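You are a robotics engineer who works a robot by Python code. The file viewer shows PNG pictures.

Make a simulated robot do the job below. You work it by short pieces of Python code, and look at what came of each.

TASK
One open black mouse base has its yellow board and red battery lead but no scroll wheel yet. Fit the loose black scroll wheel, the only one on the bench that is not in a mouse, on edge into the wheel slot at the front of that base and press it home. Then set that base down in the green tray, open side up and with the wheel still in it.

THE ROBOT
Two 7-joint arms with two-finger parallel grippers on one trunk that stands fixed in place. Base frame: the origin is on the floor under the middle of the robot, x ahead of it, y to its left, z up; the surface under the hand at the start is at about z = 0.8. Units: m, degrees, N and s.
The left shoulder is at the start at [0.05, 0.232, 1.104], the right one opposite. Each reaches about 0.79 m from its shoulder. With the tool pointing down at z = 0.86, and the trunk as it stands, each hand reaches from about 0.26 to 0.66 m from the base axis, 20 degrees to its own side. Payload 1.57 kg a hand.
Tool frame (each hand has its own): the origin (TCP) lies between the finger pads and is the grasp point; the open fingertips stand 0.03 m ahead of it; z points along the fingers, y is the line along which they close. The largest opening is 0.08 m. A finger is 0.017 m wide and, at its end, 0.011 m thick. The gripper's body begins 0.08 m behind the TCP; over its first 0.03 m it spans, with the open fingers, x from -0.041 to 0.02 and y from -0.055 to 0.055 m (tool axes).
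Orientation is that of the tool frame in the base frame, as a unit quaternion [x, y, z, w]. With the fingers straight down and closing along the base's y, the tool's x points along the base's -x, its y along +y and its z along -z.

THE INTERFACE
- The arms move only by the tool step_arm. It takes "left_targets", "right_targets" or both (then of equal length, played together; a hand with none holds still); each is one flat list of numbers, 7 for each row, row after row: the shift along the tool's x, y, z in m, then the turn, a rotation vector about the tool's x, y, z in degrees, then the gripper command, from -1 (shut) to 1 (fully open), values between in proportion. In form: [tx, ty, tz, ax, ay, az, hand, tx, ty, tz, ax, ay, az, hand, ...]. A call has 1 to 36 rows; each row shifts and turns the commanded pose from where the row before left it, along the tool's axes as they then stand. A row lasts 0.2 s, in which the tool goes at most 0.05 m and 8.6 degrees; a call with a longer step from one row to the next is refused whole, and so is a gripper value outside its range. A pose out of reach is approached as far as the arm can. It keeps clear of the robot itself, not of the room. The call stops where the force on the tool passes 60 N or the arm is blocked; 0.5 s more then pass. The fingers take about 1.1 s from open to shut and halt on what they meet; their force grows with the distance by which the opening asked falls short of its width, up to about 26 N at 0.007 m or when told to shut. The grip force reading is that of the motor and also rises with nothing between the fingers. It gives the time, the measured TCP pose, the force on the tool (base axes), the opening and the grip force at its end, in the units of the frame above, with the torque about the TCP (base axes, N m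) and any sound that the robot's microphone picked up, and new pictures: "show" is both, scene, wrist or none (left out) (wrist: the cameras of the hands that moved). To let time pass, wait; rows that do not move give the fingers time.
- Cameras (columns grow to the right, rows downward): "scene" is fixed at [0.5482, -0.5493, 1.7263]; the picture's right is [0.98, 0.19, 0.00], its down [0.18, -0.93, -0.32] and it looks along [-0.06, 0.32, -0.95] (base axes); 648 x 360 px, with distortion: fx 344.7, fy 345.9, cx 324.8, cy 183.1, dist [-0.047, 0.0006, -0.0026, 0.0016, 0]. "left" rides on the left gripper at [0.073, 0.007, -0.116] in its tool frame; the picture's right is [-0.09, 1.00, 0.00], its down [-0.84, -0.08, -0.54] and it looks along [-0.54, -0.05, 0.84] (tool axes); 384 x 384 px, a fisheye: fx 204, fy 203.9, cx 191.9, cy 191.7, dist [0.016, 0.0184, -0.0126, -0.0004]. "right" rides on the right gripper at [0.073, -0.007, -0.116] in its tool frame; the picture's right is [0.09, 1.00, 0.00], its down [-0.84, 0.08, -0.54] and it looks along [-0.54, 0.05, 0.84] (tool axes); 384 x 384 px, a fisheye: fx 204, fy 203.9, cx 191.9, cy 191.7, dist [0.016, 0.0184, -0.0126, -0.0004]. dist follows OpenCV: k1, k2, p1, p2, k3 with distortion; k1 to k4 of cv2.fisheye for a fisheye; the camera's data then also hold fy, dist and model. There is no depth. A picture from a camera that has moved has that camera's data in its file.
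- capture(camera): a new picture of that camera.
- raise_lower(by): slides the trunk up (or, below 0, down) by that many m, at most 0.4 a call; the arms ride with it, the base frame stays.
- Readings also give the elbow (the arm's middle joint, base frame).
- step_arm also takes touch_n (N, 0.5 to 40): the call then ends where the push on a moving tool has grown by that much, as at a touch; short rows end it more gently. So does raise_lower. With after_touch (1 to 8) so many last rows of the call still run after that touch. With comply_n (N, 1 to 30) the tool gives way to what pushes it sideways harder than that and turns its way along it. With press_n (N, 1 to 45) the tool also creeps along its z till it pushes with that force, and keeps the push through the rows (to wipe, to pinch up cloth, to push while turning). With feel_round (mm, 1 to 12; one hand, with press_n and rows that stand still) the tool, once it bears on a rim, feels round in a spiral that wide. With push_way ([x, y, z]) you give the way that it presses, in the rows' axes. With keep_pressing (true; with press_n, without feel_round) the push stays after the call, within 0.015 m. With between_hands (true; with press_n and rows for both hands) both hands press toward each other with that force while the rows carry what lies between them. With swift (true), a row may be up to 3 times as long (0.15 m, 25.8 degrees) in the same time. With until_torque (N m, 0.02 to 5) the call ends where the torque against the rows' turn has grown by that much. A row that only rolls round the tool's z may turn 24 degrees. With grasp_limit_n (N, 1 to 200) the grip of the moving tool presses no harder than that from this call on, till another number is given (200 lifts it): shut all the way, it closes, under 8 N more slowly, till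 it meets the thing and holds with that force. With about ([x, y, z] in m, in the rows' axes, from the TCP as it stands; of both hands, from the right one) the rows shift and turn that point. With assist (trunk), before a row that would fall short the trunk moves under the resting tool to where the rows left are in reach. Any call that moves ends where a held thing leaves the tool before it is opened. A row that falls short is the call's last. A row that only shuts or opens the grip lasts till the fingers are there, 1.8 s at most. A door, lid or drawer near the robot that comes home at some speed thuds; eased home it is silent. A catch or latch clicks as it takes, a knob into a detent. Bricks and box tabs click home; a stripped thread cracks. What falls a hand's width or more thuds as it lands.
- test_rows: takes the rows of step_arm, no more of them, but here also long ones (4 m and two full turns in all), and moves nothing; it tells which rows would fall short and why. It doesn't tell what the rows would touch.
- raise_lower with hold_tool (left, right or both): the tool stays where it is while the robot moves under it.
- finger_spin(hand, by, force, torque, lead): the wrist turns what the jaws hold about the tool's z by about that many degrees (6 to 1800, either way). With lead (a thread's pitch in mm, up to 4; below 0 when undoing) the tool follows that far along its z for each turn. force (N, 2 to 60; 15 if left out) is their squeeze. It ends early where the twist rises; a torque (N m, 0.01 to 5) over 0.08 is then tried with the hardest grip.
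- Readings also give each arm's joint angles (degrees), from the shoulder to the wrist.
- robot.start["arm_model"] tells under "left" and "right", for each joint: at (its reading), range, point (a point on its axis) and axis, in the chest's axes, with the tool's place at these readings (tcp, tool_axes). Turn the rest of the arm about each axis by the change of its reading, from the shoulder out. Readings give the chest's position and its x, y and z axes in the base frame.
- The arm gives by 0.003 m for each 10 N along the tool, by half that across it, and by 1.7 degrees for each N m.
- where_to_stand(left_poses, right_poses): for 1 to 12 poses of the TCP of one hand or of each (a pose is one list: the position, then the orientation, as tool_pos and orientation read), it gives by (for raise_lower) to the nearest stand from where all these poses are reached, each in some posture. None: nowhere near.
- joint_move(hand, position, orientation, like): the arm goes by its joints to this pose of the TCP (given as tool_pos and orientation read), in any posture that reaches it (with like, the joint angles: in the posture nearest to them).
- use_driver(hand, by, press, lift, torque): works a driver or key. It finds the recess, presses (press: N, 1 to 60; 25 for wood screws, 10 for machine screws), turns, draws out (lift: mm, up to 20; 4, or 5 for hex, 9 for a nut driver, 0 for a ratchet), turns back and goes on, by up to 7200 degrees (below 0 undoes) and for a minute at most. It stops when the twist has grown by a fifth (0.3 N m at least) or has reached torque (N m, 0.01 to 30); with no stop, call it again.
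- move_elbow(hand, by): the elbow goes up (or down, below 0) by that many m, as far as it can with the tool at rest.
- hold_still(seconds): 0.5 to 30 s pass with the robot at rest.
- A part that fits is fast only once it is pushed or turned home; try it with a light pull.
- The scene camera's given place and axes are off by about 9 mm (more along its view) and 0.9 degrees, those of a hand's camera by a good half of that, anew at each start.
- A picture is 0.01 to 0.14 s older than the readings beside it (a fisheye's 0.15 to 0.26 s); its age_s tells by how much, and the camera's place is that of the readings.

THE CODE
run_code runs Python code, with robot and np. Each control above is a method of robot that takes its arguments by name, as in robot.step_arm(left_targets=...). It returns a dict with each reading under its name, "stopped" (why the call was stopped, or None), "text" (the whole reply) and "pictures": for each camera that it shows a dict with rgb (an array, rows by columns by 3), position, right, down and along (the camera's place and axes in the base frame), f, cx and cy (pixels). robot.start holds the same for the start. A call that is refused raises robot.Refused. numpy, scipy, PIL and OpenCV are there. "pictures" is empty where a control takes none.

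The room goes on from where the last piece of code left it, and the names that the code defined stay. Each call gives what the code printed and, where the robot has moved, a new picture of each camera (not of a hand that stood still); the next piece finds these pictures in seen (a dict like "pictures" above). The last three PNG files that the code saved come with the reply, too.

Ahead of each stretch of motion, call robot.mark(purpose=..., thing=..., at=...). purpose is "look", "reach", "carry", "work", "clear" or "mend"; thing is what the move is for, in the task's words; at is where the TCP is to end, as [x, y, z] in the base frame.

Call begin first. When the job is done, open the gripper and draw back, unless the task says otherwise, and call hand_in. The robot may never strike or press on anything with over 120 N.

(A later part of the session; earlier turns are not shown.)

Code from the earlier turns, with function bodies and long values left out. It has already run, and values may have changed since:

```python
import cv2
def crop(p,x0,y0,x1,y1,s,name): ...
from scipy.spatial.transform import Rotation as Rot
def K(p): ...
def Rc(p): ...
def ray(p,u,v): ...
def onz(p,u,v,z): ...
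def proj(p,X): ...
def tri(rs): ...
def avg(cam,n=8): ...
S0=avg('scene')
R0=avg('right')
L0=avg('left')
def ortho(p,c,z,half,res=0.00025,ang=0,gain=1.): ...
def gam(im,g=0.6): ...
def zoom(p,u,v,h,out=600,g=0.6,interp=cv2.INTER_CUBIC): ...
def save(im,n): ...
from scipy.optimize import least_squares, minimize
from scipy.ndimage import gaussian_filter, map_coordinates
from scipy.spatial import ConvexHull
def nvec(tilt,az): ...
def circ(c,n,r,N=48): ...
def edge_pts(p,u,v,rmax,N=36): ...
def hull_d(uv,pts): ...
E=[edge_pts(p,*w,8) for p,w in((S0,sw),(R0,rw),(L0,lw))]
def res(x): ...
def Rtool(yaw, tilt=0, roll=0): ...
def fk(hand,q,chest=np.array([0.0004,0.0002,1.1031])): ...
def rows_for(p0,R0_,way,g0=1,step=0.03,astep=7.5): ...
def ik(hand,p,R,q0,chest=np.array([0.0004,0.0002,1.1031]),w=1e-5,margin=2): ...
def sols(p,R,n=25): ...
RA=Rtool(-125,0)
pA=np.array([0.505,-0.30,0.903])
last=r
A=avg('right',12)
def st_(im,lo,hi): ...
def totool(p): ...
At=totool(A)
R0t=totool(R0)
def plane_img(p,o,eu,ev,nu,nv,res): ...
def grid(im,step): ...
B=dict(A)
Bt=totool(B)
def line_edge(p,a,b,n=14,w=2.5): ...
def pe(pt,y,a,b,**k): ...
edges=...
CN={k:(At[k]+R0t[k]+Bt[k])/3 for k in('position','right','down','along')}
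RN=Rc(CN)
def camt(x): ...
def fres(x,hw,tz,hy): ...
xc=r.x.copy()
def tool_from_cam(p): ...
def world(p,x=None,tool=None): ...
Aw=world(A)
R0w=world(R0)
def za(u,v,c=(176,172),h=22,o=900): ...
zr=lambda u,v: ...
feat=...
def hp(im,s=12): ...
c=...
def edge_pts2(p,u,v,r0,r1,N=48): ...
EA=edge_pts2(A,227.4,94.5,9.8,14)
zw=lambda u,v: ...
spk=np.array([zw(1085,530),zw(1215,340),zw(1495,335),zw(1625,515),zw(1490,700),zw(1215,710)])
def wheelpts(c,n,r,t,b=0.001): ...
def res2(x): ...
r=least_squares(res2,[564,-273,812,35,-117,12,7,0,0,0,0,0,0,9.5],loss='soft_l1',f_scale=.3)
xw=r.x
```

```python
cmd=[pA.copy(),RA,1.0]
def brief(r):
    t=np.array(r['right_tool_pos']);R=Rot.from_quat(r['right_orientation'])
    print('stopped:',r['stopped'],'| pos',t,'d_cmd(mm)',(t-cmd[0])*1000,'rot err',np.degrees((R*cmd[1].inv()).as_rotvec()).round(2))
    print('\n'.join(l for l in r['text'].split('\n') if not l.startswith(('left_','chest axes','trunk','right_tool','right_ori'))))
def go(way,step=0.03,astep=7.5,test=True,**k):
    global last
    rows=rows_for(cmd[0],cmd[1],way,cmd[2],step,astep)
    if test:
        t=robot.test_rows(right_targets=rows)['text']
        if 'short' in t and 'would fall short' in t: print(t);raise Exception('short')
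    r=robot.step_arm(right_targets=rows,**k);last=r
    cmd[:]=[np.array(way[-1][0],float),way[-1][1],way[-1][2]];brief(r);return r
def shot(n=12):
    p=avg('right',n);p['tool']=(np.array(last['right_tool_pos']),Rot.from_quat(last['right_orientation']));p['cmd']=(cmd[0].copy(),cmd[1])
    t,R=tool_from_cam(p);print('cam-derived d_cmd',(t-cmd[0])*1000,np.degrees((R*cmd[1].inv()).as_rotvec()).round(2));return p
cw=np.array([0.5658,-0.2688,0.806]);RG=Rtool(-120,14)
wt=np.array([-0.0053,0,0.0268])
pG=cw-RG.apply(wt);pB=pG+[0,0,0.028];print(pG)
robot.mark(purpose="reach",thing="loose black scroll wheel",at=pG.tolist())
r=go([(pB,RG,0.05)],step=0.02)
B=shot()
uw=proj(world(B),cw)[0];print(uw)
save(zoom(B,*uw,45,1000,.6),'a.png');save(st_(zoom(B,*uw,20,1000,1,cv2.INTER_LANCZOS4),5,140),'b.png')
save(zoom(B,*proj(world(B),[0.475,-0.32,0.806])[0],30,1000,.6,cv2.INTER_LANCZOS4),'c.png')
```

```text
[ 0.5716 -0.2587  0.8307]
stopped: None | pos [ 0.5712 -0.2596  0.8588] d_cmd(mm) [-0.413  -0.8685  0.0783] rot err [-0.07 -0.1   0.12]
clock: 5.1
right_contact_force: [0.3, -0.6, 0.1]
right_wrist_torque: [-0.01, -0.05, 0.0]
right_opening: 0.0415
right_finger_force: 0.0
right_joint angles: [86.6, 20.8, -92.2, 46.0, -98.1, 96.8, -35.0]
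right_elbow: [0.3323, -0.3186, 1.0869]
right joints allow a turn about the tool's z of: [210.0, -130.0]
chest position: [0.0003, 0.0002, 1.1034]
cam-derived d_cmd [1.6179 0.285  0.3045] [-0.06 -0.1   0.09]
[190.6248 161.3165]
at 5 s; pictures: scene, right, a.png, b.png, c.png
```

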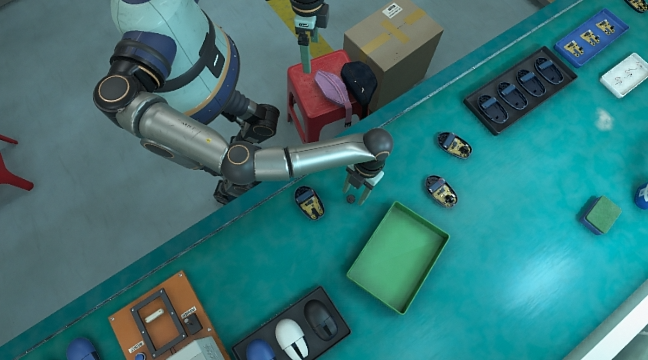

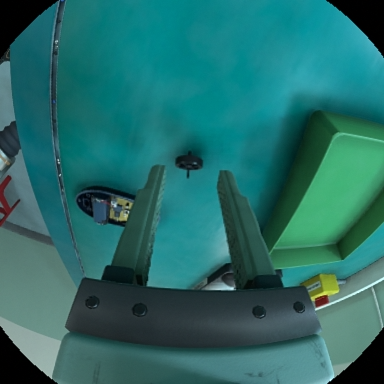

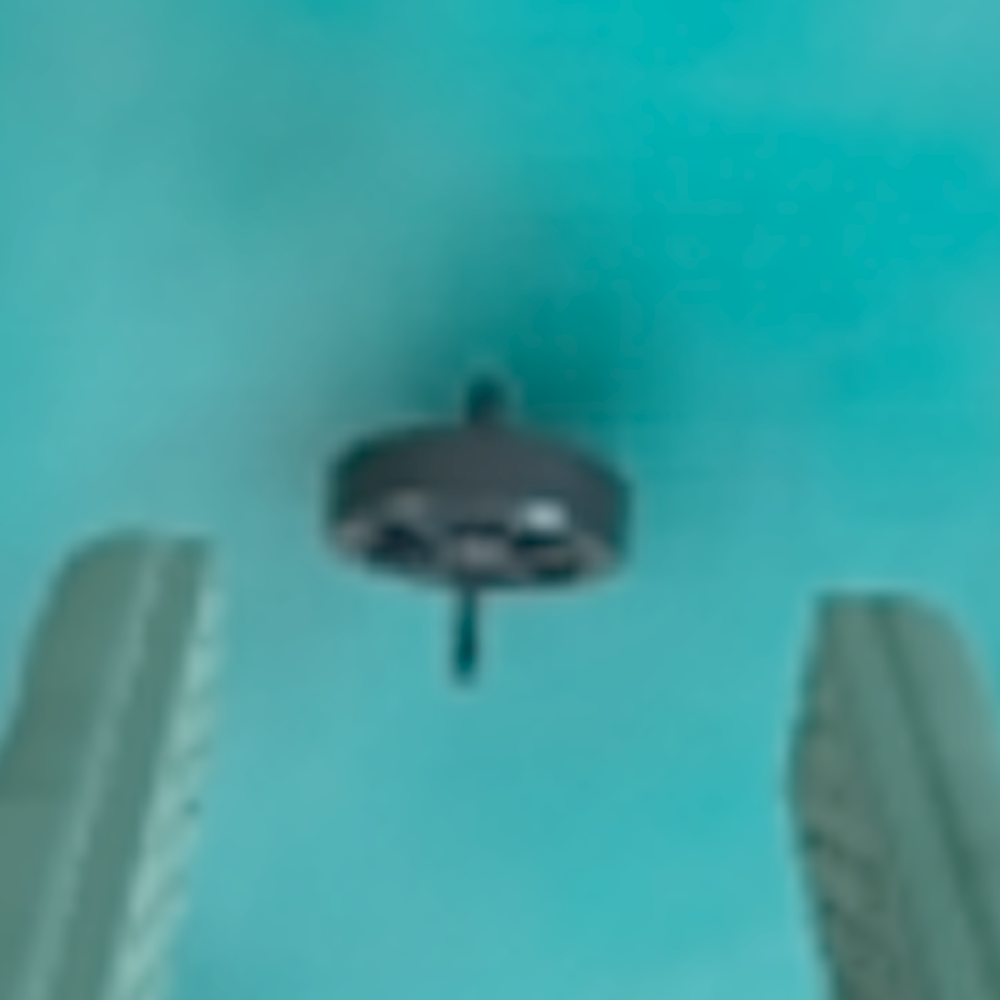

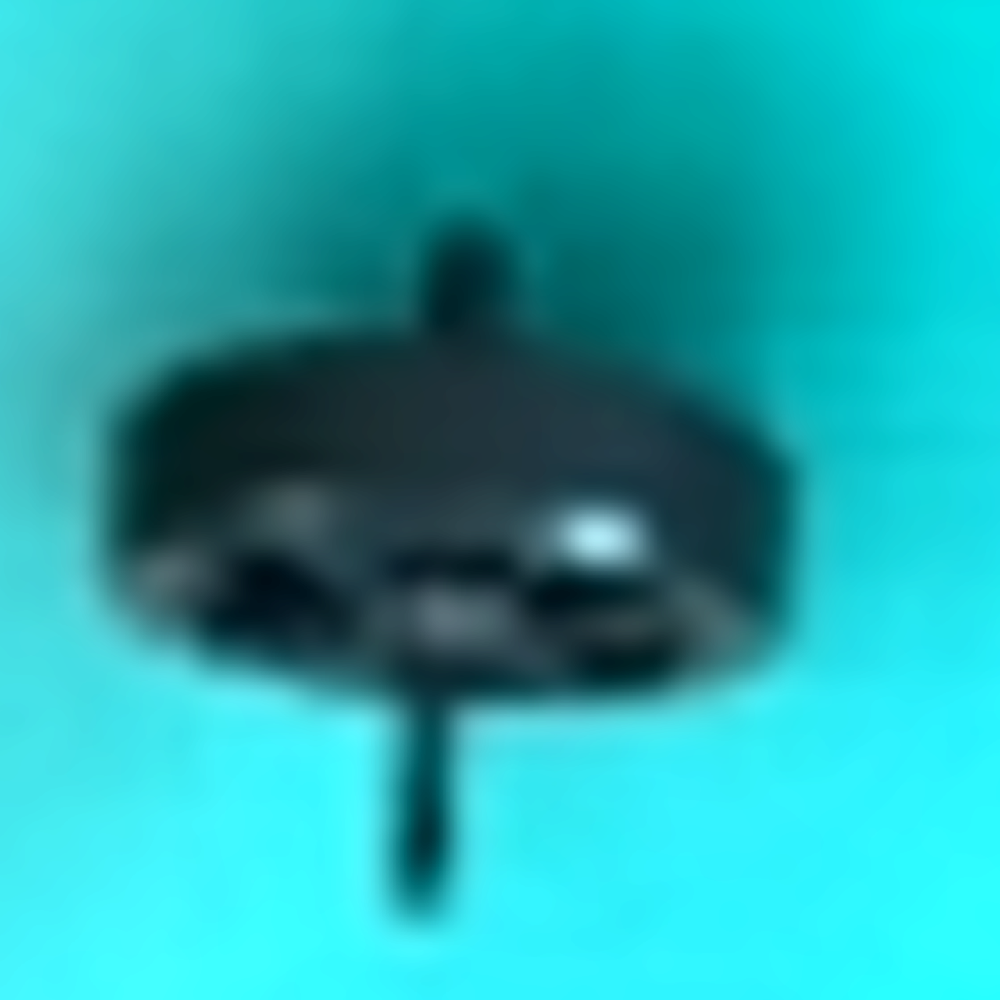

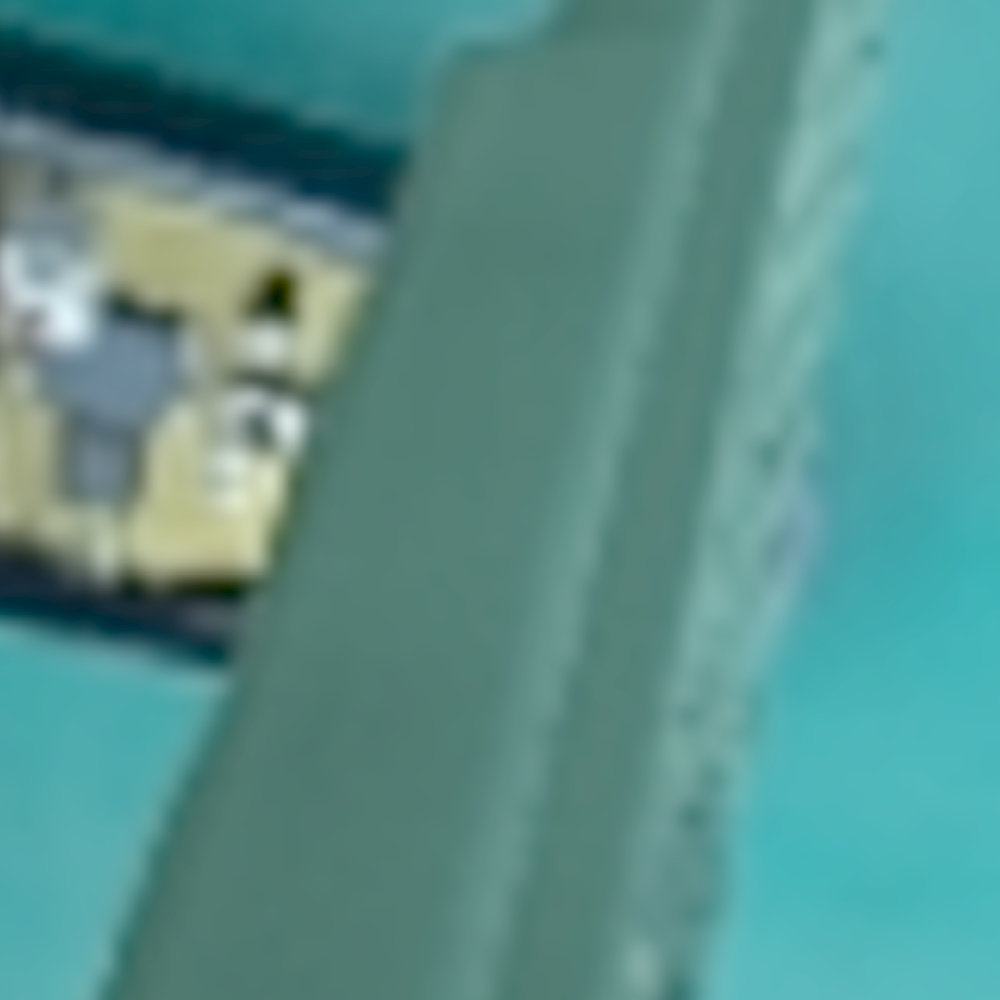

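```python
A['cmd']=(pA,RA)
def tool_est(p):
    L=[tool_from_cam(p),p['tool']]+([p['cmd']] if 'cmd' in p else [])
    return np.mean([a for a,b in L],0),Rot.concatenate([b for a,b in L]).mean()
def W(p,x=None): return world(p,x,tool_est(p))
def T(p,x=None):
    q=camt(xc if x is None else x);q['rgb']=p['rgb'];return q
Aw,Bw,R0w=W(A),W(B),W(R0)
zb=lambda u,v: za(u,v,uw,20,1000)
def snap(p,uv,w=1.5):
    g=p['rgb'].astype(float)@[.299,.587,.114];h=ConvexHull(uv);V=uv[h.vertices];out=[]
    per=np.r_[0,np.cumsum(np.linalg.norm(np.roll(V,-1,0)-V,axis=1))]
    for s in np.arange(0,per[-1],1.5):
        i=np.searchsorted(per,s,'right')-1;a,b=V[i],V[(i+1)%len(V)];d=(b-a)/np.linalg.norm(b-a);c=a+d*(s-per[i]);n=np.array([d[1],-d[0]])
        r=np.linspace(-w,w,61);v=map_coordinates(g,[c[1]+r*n[1],c[0]+r*n[0]],order=3);gr=np.gradient(v,r);j=np.argmax(gr)
        if 0<j<60 and gr[j]>15: out.append(c+r[j]*n)
    return np.array(out)
man=np.array([zb(*a) for a in[(105,440),(180,365),(300,330),(400,325),(560,350),(700,395),(798,470),(793,620),(700,695),(560,712),(340,690),(200,655),(105,590)]])
EB=snap(B,man,1.2);tipU=np.array(zb(418,920));tipL=np.array(zb(470,215))
def res3(x):
    c=x[:3]/1000;n=nvec(x[3],x[4]);X=wheelpts(c,n,x[5]/1000,x[6]/1000)
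    return np.r_[hull_d(proj(Aw,X)+x[16:18],EA),hull_d(proj(Bw,X),EB),hull_d(proj(R0w,X)+x[7:9],E[1]),hull_d(proj(S0,X)+x[9:11],E[0]),hull_d(proj(L0,X)+x[11:13],E[2]),x[7:9]*.4,x[16:18]*.3,
      hull_d(proj(Aw,circ(c+n*x[6]/2000,n,x[13]/1000))+x[16:18],spk),2*(proj(Bw,c+n*x[14]/1000)[0]-tipU),2*(proj(Bw,c-n*x[15]/1000)[0]-tipL)]
r=least_squares(res3,np.r_[xw,14,11,0,0],loss='soft_l1',f_scale=.3);print(r.x,r.cost);xw3=r.x
# base features in B
cB=proj(world(B),[0.475,-0.32,0.806])[0]
print('white',tri([ray(Aw,*za(157,350)),ray(Bw,*za(262,428,cB,30,1000))]),tri([ray(Aw,*za(157,350)),ray(Bw,*za(262,428,cB,30,1000)),ray(R0w,*zr(1622,330))]))
print('cap',tri([ray(Aw,*za(187,150)),ray(Bw,*za(268,347,cB,30,1000))]))
def overlay(p,u,v,h,curves,out=900,g=.6):
    im=zoom(p,u,v,h,out,g,cv2.INTER_LANCZOS4).copy()
    for X,col in curves:
        q=((proj(p,X)-[u,v]+h)/(2*h)*out-.5)
        cv2.polylines(im,[(q*8).round().astype(np.int32)],True,col,1,cv2.LINE_AA,3)
    return im
def pads(op): return [(np.array([[-.0083,s*op/2,-.03],[-.0083,s*op/2,.0299],[.0083,s*op/2,.0299],[.0083,s*op/2,-.03]]),(255,0,0)) for s in(-1,1)]
def wcurves(c,n,r=.0122,t=.0066,a=.014,b=.011): return [(circ(c+n*t/2,n,r),(255,255,0)),(circ(c-n*t/2,n,r),(255,255,0)),(np.array([c+n*a,c-n*b]),(255,0,255))]
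save(np.hstack([overlay(T(B),192,180,45,pads(.0418)),overlay(Bw,*uw,20,wcurves(xw3[:3]/1000,nvec(*xw3[3:5])))]),'a.png')
cs=np.array([0.475,-0.321,0.811])
for tl in(-45,-40):
  R1=Rtool(45.5,tl);pt=cs-R1.apply(wt)
  for q_ in([100,10,-150,40,-50,100,150],[90,20,-110,40,-80,105,150],[100,0,-140,40,-30,100,130]):
    q,e=ik('right',pt,R1,q_);print(tl,q.round(0),round(e,4),fk('right',q)[2][3])
```

```text
[ 564.2569 -267.2401  808.5658   32.0686 -120.185    12.2593    6.1204
   -0.7295   -0.3621    0.7211    2.1533   -3.2415    0.4628    9.5703
   14.3283   12.0363    1.2276    0.6019] 8.944838844079424
white (array([ 0.4649, -0.3044,  0.8076]), [0.0002, 0.0002]) (array([ 0.4645, -0.3052,  0.8068]), [0.0004, 0.0006, 0.0007])
cap (array([ 0.474 , -0.2944,  0.8103]), [0.0001, 0.0001])
-45 [  95.   10. -145.   43.  -62.  101.  156.] 0.0 [ 0.343  -0.2696  1.1106]
-45 [  87.   16. -118.   43.  -86.  111.  159.] 0.0 [ 0.3375 -0.2964  1.0796]
-45 [  95.   10. -145.   43.  -62.  101.  156.] 0.0 [ 0.343  -0.2696  1.1106]
-40 [  99.   13. -145.   51.  -60.   96.  158.] 0.0 [ 0.3386 -0.2883  1.1321]
-40 [  89.   21. -116.   51.  -85.  107.  162.] 0.0 [ 0.3314 -0.3214  1.0914]
-40 [  99.   13. -145.   51.  -60.   96.  158.] 0.0 [ 0.3386 -0.2883  1.1321]
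at 5 s; pictures: a.png
```

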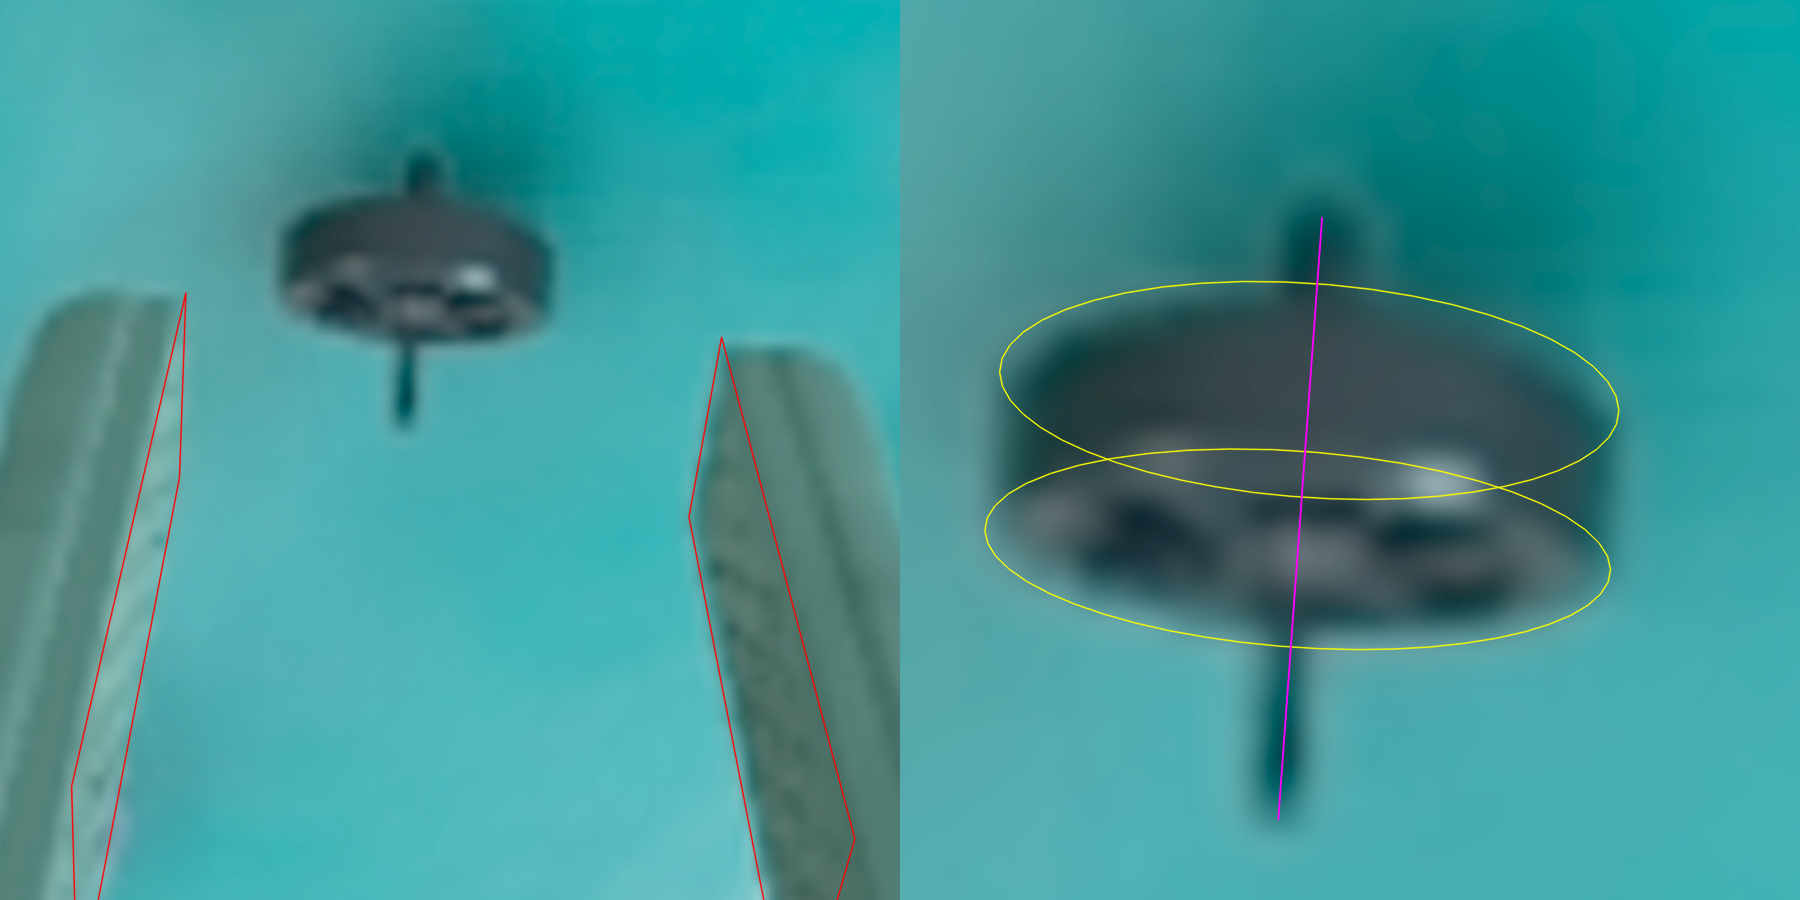

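```python
def tex(im):
    f=im.astype(np.float32);g=f@np.array([.299,.587,.114],np.float32)
    return gaussian_filter(g,1.5)-gaussian_filter(g,10)
ims=[ortho(p,(0.54,-0.27),0.799,0.2,0.00067) for p in(R0w,Aw,Bw)]
save(np.vstack([np.hstack(ims),np.repeat(st_(np.hstack([tex(i) for i in ims]),-5,5)[...,None],3,2)]),'a.png')
```

```text
at 5 s; pictures: a.png
```

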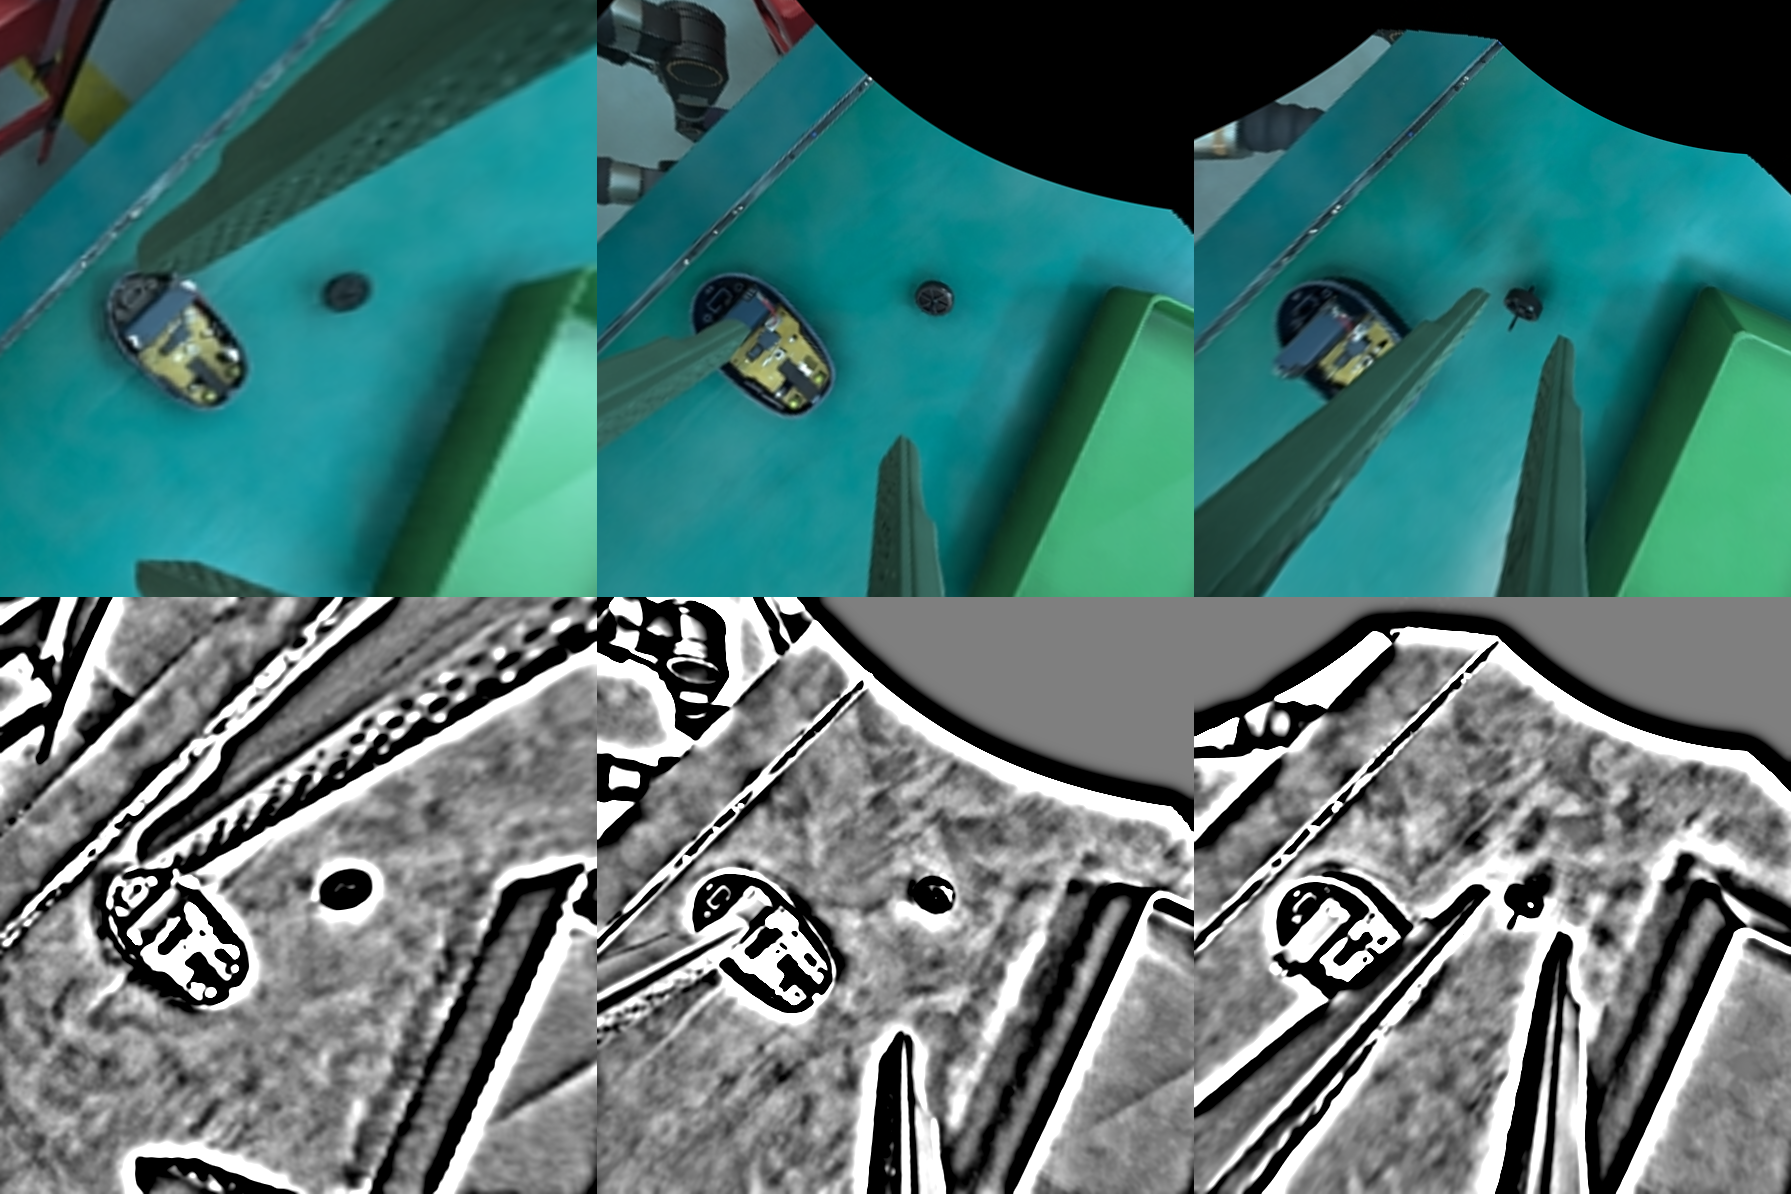

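```python
from scipy.ndimage import binary_erosion
def texm(im):
    f=im.astype(np.float32)
    m=(f[...,1]-f[...,0]>55)&(f[...,2]-f[...,0]>60)&(np.abs(f[...,2]-f[...,1])<22)&(f[...,1]>85)
    m=binary_erosion(m,iterations=7).astype(np.float32)
    g=f@np.array([.299,.587,.114],np.float32)
    b=lambda s: gaussian_filter(g*m,s)/np.maximum(gaussian_filter(m,s),1e-3)
    return (b(1.5)-b(6))*m,m
def matches(views,z=0.799,c=(0.52,-0.3),half=0.24,res=0.00067,hw=28,sr=10,thr=0.55):
    ws=[W(v) for v in views];tx=[texm(ortho(w,c,z,half,res)) for w in ws];n=tx[0][0].shape[0];out=[]
    P=lambda x,y: np.array([c[0]+(x-n/2+.5)*res,c[1]-(y-n/2+.5)*res,z])
    for i in range(len(views)):
        for j in range(i+1,len(views)):
            for y in range(hw+sr,n-hw-sr,hw):
                for x in range(hw+sr,n-hw-sr,hw):
                    if tx[i][1][y-hw:y+hw+1,x-hw:x+hw+1].mean()<.93 or tx[j][1][y-hw:y+hw+1,x-hw:x+hw+1].mean()<.93: continue
                    m=cv2.matchTemplate(tx[j][0][y-hw-sr:y+hw+sr+1,x-hw-sr:x+hw+sr+1],tx[i][0][y-hw:y+hw+1,x-hw:x+hw+1],cv2.TM_CCOEFF_NORMED)
                    a,b=np.unravel_index(m.argmax(),m.shape)
                    if m.max()<thr or min(a,b)==0 or max(a,b)==2*sr: continue
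                    dy=a-sr+.5*(m[a-1,b]-m[a+1,b])/(m[a-1,b]-2*m[a,b]+m[a+1,b]);dx=b-sr+.5*(m[a,b-1]-m[a,b+1])/(m[a,b-1]-2*m[a,b]+m[a,b+1])
                    out.append((i,j,proj(ws[i],P(x,y))[0],proj(ws[j],P(x+dx,y+dy))[0],m.max(),dx*res*1000,-dy*res*1000))
    return out
def ncam(uv):
    n=cv2.fisheye.undistortPoints(np.array(uv,float).reshape(-1,1,2),K(A),A['dist'])[:,0];d=np.c_[n,np.ones(len(n))];return d/np.linalg.norm(d,axis=1)[:,None]
def bundle(views,M):
    te=[tool_est(v) for v in views];I=np.array([m[0] for m in M]);J=np.array([m[1] for m in M]);di=ncam([m[2] for m in M]);dj=ncam([m[3] for m in M])
    def cams(x): return [world(v,x,(te[k][0]+x[10+6*k:13+6*k]/1000,Rot.from_rotvec(np.radians(x[13+6*k:16+6*k]))*te[k][1])) for k,v in enumerate(views)]
    def f(x):
        cs=cams(x);O=np.array([c['position'] for c in cs]);RR=np.array([Rc(c) for c in cs])
        def hit(I,d):
            D=np.einsum('nij,nj->ni',RR[I],d);return O[I]+D*((x[9]/1000-O[I][:,2])/D[:,2])[:,None]
        e=(hit(I,di)-hit(J,dj))[:,:2].ravel()*1000/0.7
        return np.r_[e,fres(x,*x[6:9])/0.6,x[:3]/3,x[3:6]/0.35,(x[6]-8.5)/.3,(x[7]-30)/.7,(x[8]-40)/.3,(x[10:].reshape(-1,6)/[.5,.5,.5,.1,.1,.1]).ravel()]
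    r=least_squares(f,np.r_[xc[:9],799,np.zeros(6*len(views))],loss='soft_l1')
    sd=np.sqrt(np.diag(np.linalg.inv(r.jac.T@r.jac)))
    print('cal',r.x[:10],'\nsd',sd[:10],'\nposes',r.x[10:].reshape(-1,6).round(2),'med res mm',np.median(np.abs(r.fun[:2*len(M)]))*.7)
    return r.x,cams(r.x)
views=[R0,A,B];M=matches(views)
for ij in((0,1),(0,2),(1,2)):
    a=np.array([m[4:] for m in M if m[:2]==ij]);print(ij,len(a),a.mean(0) if len(a) else '',a.std(0) if len(a) else '')
xb,(R0w,Aw,Bw)=bundle(views,M)
r=least_squares(res3,xw3,loss='soft_l1',f_scale=.3);print(r.x,r.cost);xw3=r.x
print('tool B',Bw['tool'][0],cmd[0])
```

```text
(0, 1) 60 [0.6831 1.3728 1.7166] [0.0728 0.7371 1.2104]
(0, 2) 30 [0.7092 1.3204 1.695 ] [0.0739 0.722  0.5055]
(1, 2) 55 [ 0.7774 -0.4935  0.4867] [0.0868 0.9512 0.5465]
cal [  3.566   -1.4688   4.08    -0.3302  -0.1542  -0.3371   8.2259  29.8248
  39.9604 798.2294] 
sd [0.5527 0.375  1.2818 0.0796 0.0812 0.1929 0.1295 0.7165 0.2733 1.0364] 
poses [[ 0.04  0.13 -0.11  0.04  0.01 -0.02]
 [-0.4  -0.06  0.11 -0.04  0.04  0.27]
 [ 0.33 -0.07  0.    0.09  0.08 -0.05]] med res mm 0.26799250508008354
[ 564.1923 -267.5179  808.4141   32.0314 -119.6709   12.2617    6.1204
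   -0.3376   -0.29      0.7659    2.0485   -3.1589    0.5119    9.5714
   14.3305   12.0376    0.0551    0.666 ] 8.852355686337606
tool B [ 0.5723 -0.259   0.8589] [ 0.5716 -0.2587  0.8587]
at 5 s; pictures: none, as the robot has not moved
```

```python
xc=xb[:9].copy()
cw=np.array([0.5634,-0.2677,0.8076]);RG=Rtool(-119.7,18);wt=np.array([-0.0050,0,0.0265])
pG=cw-RG.apply(wt);print(pG)
robot.mark(purpose="reach",thing="loose black scroll wheel",at=pG.tolist())
r=go([(pG+[0,0,0.008],RG,-0.1,2),(pG,RG,-0.15,2)],touch_n=5)
C=shot();Ct=T(C);nt=RG.inv().apply(nvec(32,-119.7));print(nt)
u=proj(Ct,wt)[0]
save(np.hstack([overlay(Ct,*u,32,[]),overlay(Ct,*u,32,pads(r['right_opening'])+wcurves(wt,nt))]),'a.png')
```

```text
[ 0.5698 -0.2565  0.8313]
stopped: None | pos [ 0.5707 -0.2557  0.8314] d_cmd(mm) [0.8867 0.7562 0.1421] rot err [ 0.16  0.04 -0.18]
clock: 6.6
right_contact_force: [0.0, 0.1, -0.1]
right_wrist_torque: [0.03, 0.03, 0.03]
right_opening: 0.0356
right_finger_force: 0.1
right_joint angles: [83.9, 16.4, -94.3, 39.9, -99.6, 96.2, -36.2]
right_elbow: [0.337, -0.2974, 1.0741]
right joints allow a turn about the tool's z of: [210.0, -130.0]
chest position: [0.0004, 0.0002, 1.1034]
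cam-derived d_cmd [ 0.6133  0.9907 -1.4374] [ 0.35  0.09 -0.29]
[-0.766  -0.     -0.6428]
at 7 s; pictures: scene, right, a.png
```

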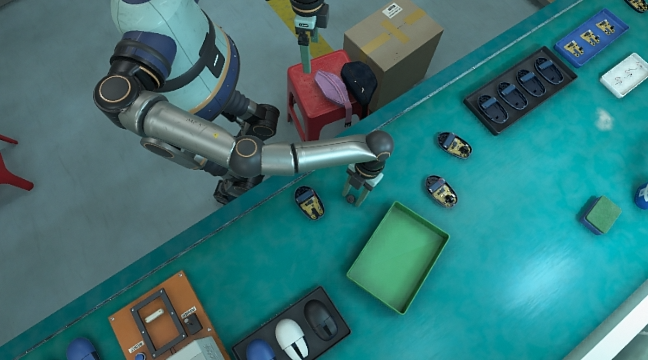

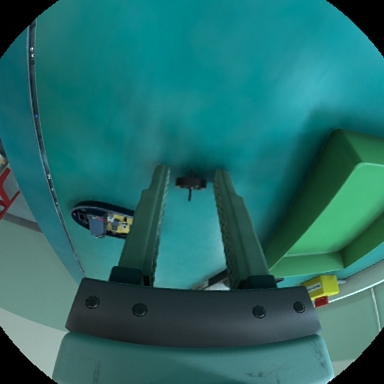

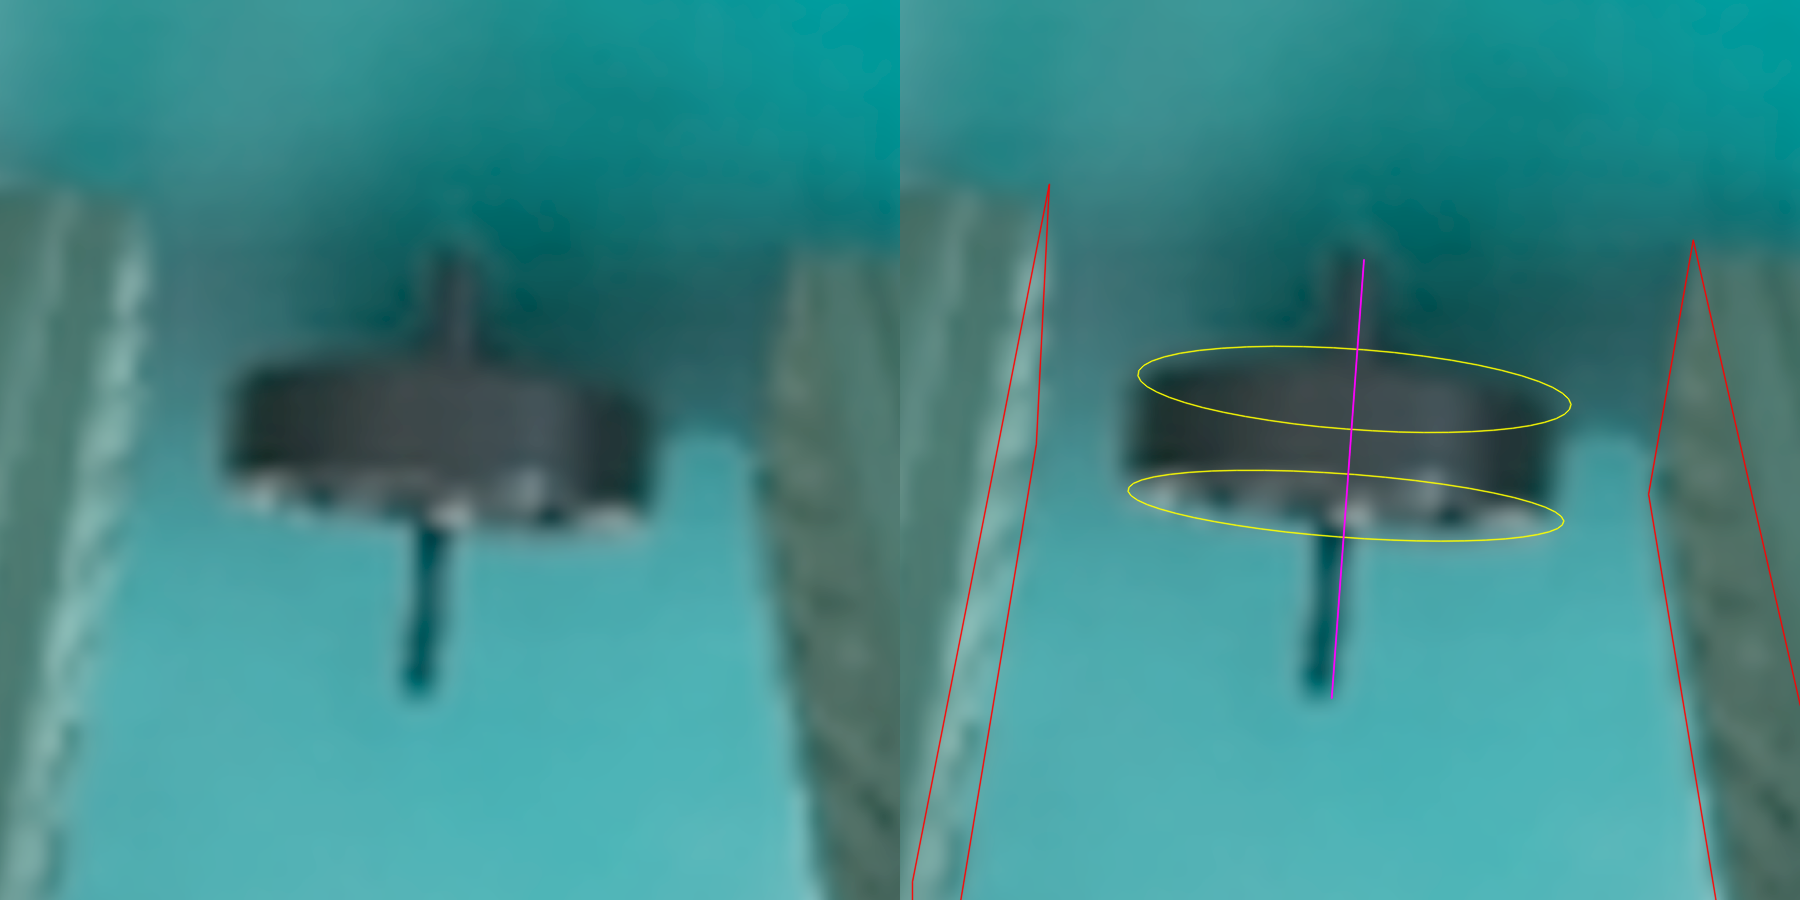

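```python
pG2=pG+RG.apply([0,-0.0005,0])
r=go([(pG2,RG,-0.3,1),(pG2,RG,-1,1),(pG2,RG,-1,2)],grasp_limit_n=18)
D=shot();Dt=T(D)
save(np.hstack([overlay(Dt,*u,32,[]),overlay(Dt,*u,32,pads(r['right_opening'])+wcurves(wt,nt))]),'a.png')
```

```text
stopped: None | pos [ 0.5705 -0.2553  0.8316] d_cmd(mm) [1.121  0.9085 0.3421] rot err [ 0.01  0.08 -0.17]
clock: 7.9
right_contact_force: [0.7, -0.7, 0.0]
right_mean force: [0.28, 0.13, 0.19]
right_wrist_torque: [-0.02, 0.01, -0.02]
right_opening: 0.024
right_finger_force: 17.3
right_joint angles: [83.9, 16.4, -94.3, 40.0, -99.6, 96.2, -36.1]
right_elbow: [0.337, -0.2974, 1.0741]
right joints allow a turn about the tool's z of: [210.0, -130.0]
chest position: [0.0004, 0.0002, 1.1034]
cam-derived d_cmd [ 0.7909  1.2296 -1.293 ] [ 0.33  0.12 -0.3 ]
at 8 s; pictures: scene, right, a.png
```

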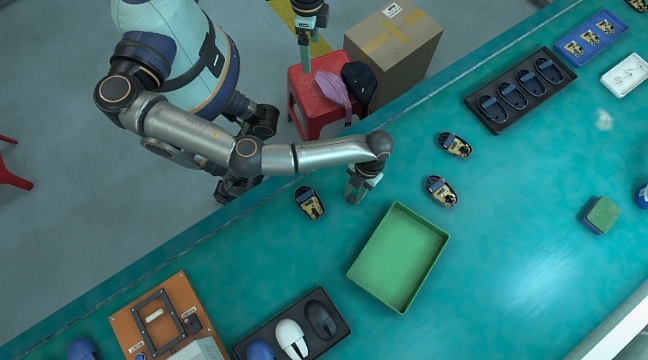

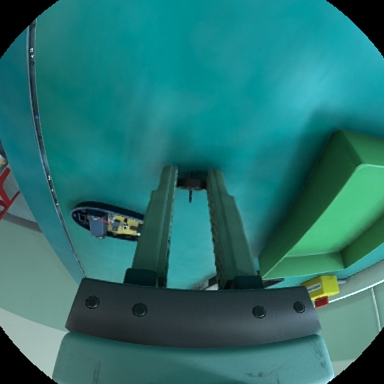

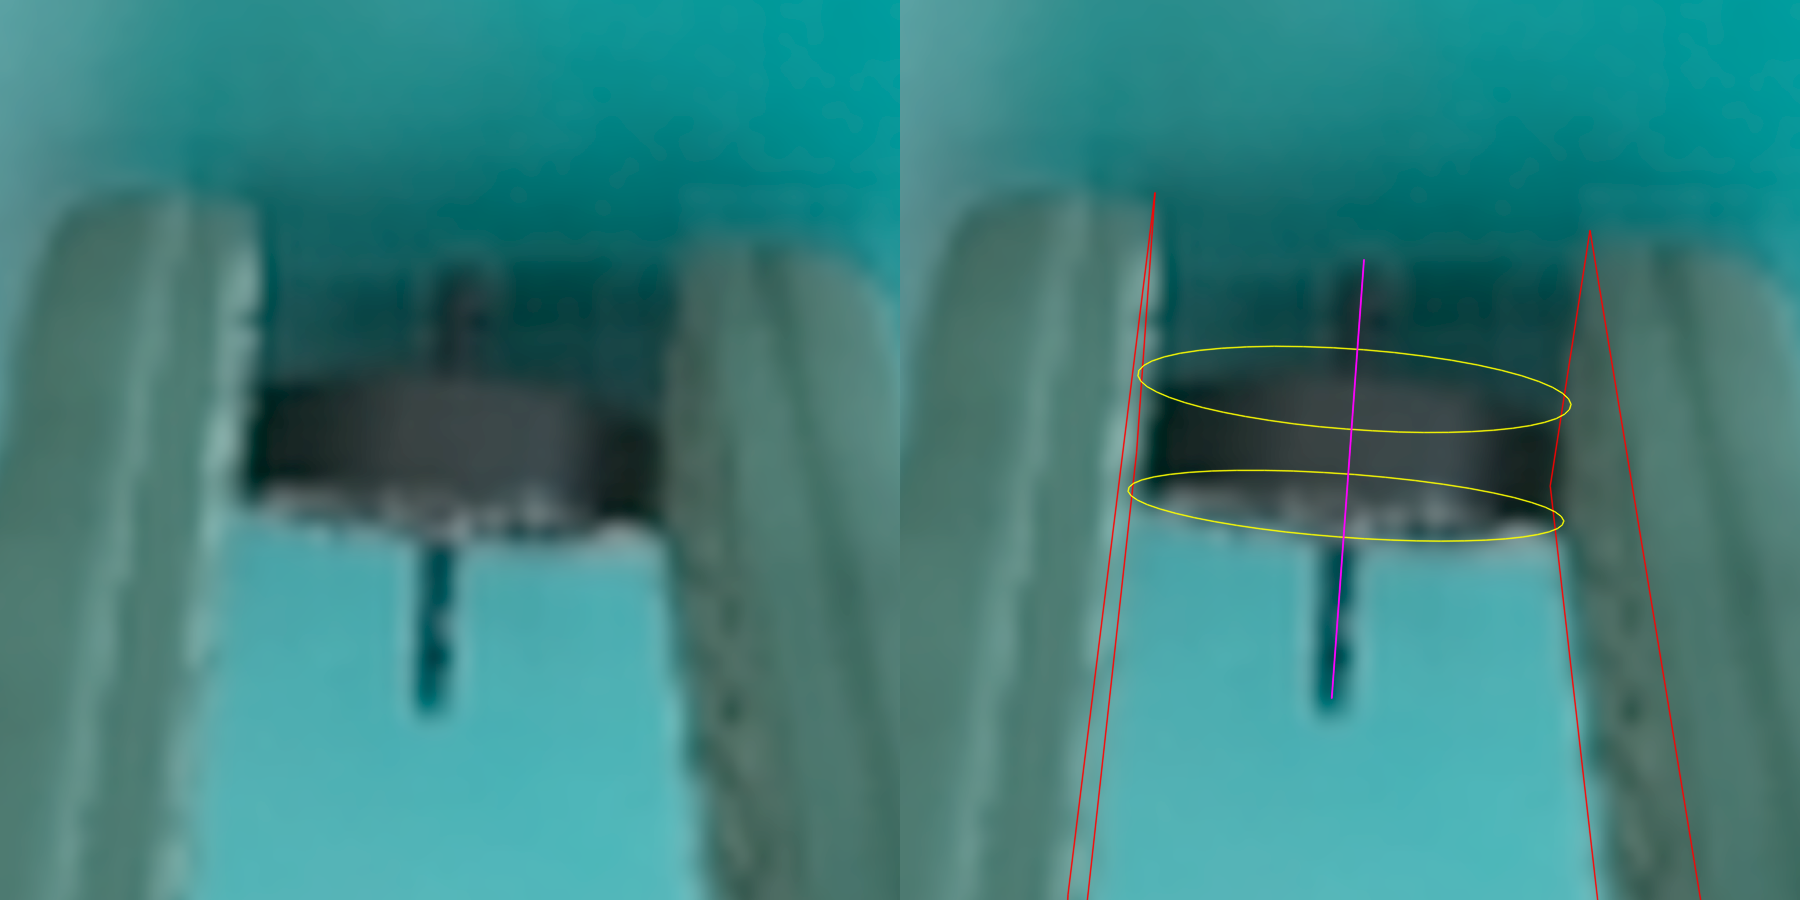

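```python
views=[R0,A,B,D];M=matches(views)
xb,(R0w,Aw,Bw,Dw)=bundle(views,M)
cD=proj(Dw,[0.475,-0.32,0.807])[0];print(cD)
save(np.hstack([zoom(A,176,172,22,900,.6,cv2.INTER_LANCZOS4),zoom(D,*cD,20,900,.6,cv2.INTER_LANCZOS4)]),'a.png')
for k,(a,b) in feat.items(): print(k,tri([ray(Aw,*za(*a)),ray(R0w,*zr(*b))]))
def carry_way(c1,yaw1,tilt1,N=26,top=0.875):
    # wheel centre path; lean of the tool stays toward +x+y while it spins about its own axis
    Ra=cmd[1];Rb=Rtool(yaw1,tilt1);za_,zb_=Ra.apply([0,0,1]),Rb.apply([0,0,1])
    ax=np.cross(za_,zb_);sw=ax/np.linalg.norm(ax)*np.arccos(za_@zb_)
    tw=((Rot.from_rotvec(sw)*Ra).inv()*Rb).as_rotvec()[2]%(2*np.pi);print('twist',np.degrees(tw))
    ca=cmd[0]+Ra.apply(wt);way=[(cmd[0]+[0,0,0.012],Ra,-1,1),(cmd[0]+[0,0,0.03],Ra,-1,1)];ca=ca+[0,0,0.03]
    for k in range(1,N+1):
        s=k/N;R=Rot.from_rotvec(sw*s*s)*Ra*Rot.from_rotvec([0,0,tw*s]);e=np.sin(s*np.pi/2)
        c=ca+(c1-ca)*e+np.array([0,0,0.015*np.sin(np.pi*s)])
        way.append((c-R.apply(wt),R,-1,1))
    return way
c1=np.array([0.4755,-0.3205,0.845])
way=carry_way(c1,45.5,-40)
print(robot.test_rows(right_targets=rows_for(cmd[0],cmd[1],way,-1))['text'])
way2=way+[(way[-1][0]-[0,0,0.036],way[-1][1],-1,3)]
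print(robot.test_rows(right_targets=rows_for(cmd[0],cmd[1],way2,-1)))
```

```text
cal [  3.4928  -1.5427   4.2506  -0.3673  -0.1359  -0.3412   8.2238  29.8857
  39.9366 798.0825] 
sd [0.5564 0.3537 1.2738 0.0772 0.0761 0.1783 0.1296 0.6967 0.2789 0.9656] 
poses [[-0.04  0.11 -0.25  0.03  0.01 -0.  ]
 [-0.76  0.11 -0.08 -0.06  0.08  0.3 ]
 [ 0.12  0.07 -0.02  0.12  0.17 -0.04]
 [ 0.45 -0.34  0.41 -0.01 -0.14 -0.01]] med res mm 0.2653619564926407
[139.9161 231.078 ]
slot rear enc (array([ 0.4685, -0.309 ,  0.8034]), [0.0001, 0.0001])
slot rear post (array([ 0.4619, -0.3156,  0.8032]), [0.0002, 0.0002])
sw enc top (array([ 0.4903, -0.3199,  0.8103]), [0.0001, 0.0001])
sw post top (array([ 0.4745, -0.336 ,  0.8098]), [0.0001, 0.0001])
enc top (array([ 0.4839, -0.3108,  0.8175]), [0.0001, 0.0001])
post top (array([ 0.4642, -0.3302,  0.8077]), [0.0001, 0.0001])
white (array([ 0.4641, -0.3054,  0.8073]), [0.0003, 0.0003])
front notch (array([ 0.4882, -0.3344,  0.8066]), [0.0002, 0.0002])
twist 193.2017424890376
every row is in reach
{'stopped': None, 'text': 'every row is in reach', 'every row is in reach': '', 'pictures': {}}
at 8 s; pictures: scene, a.png
```

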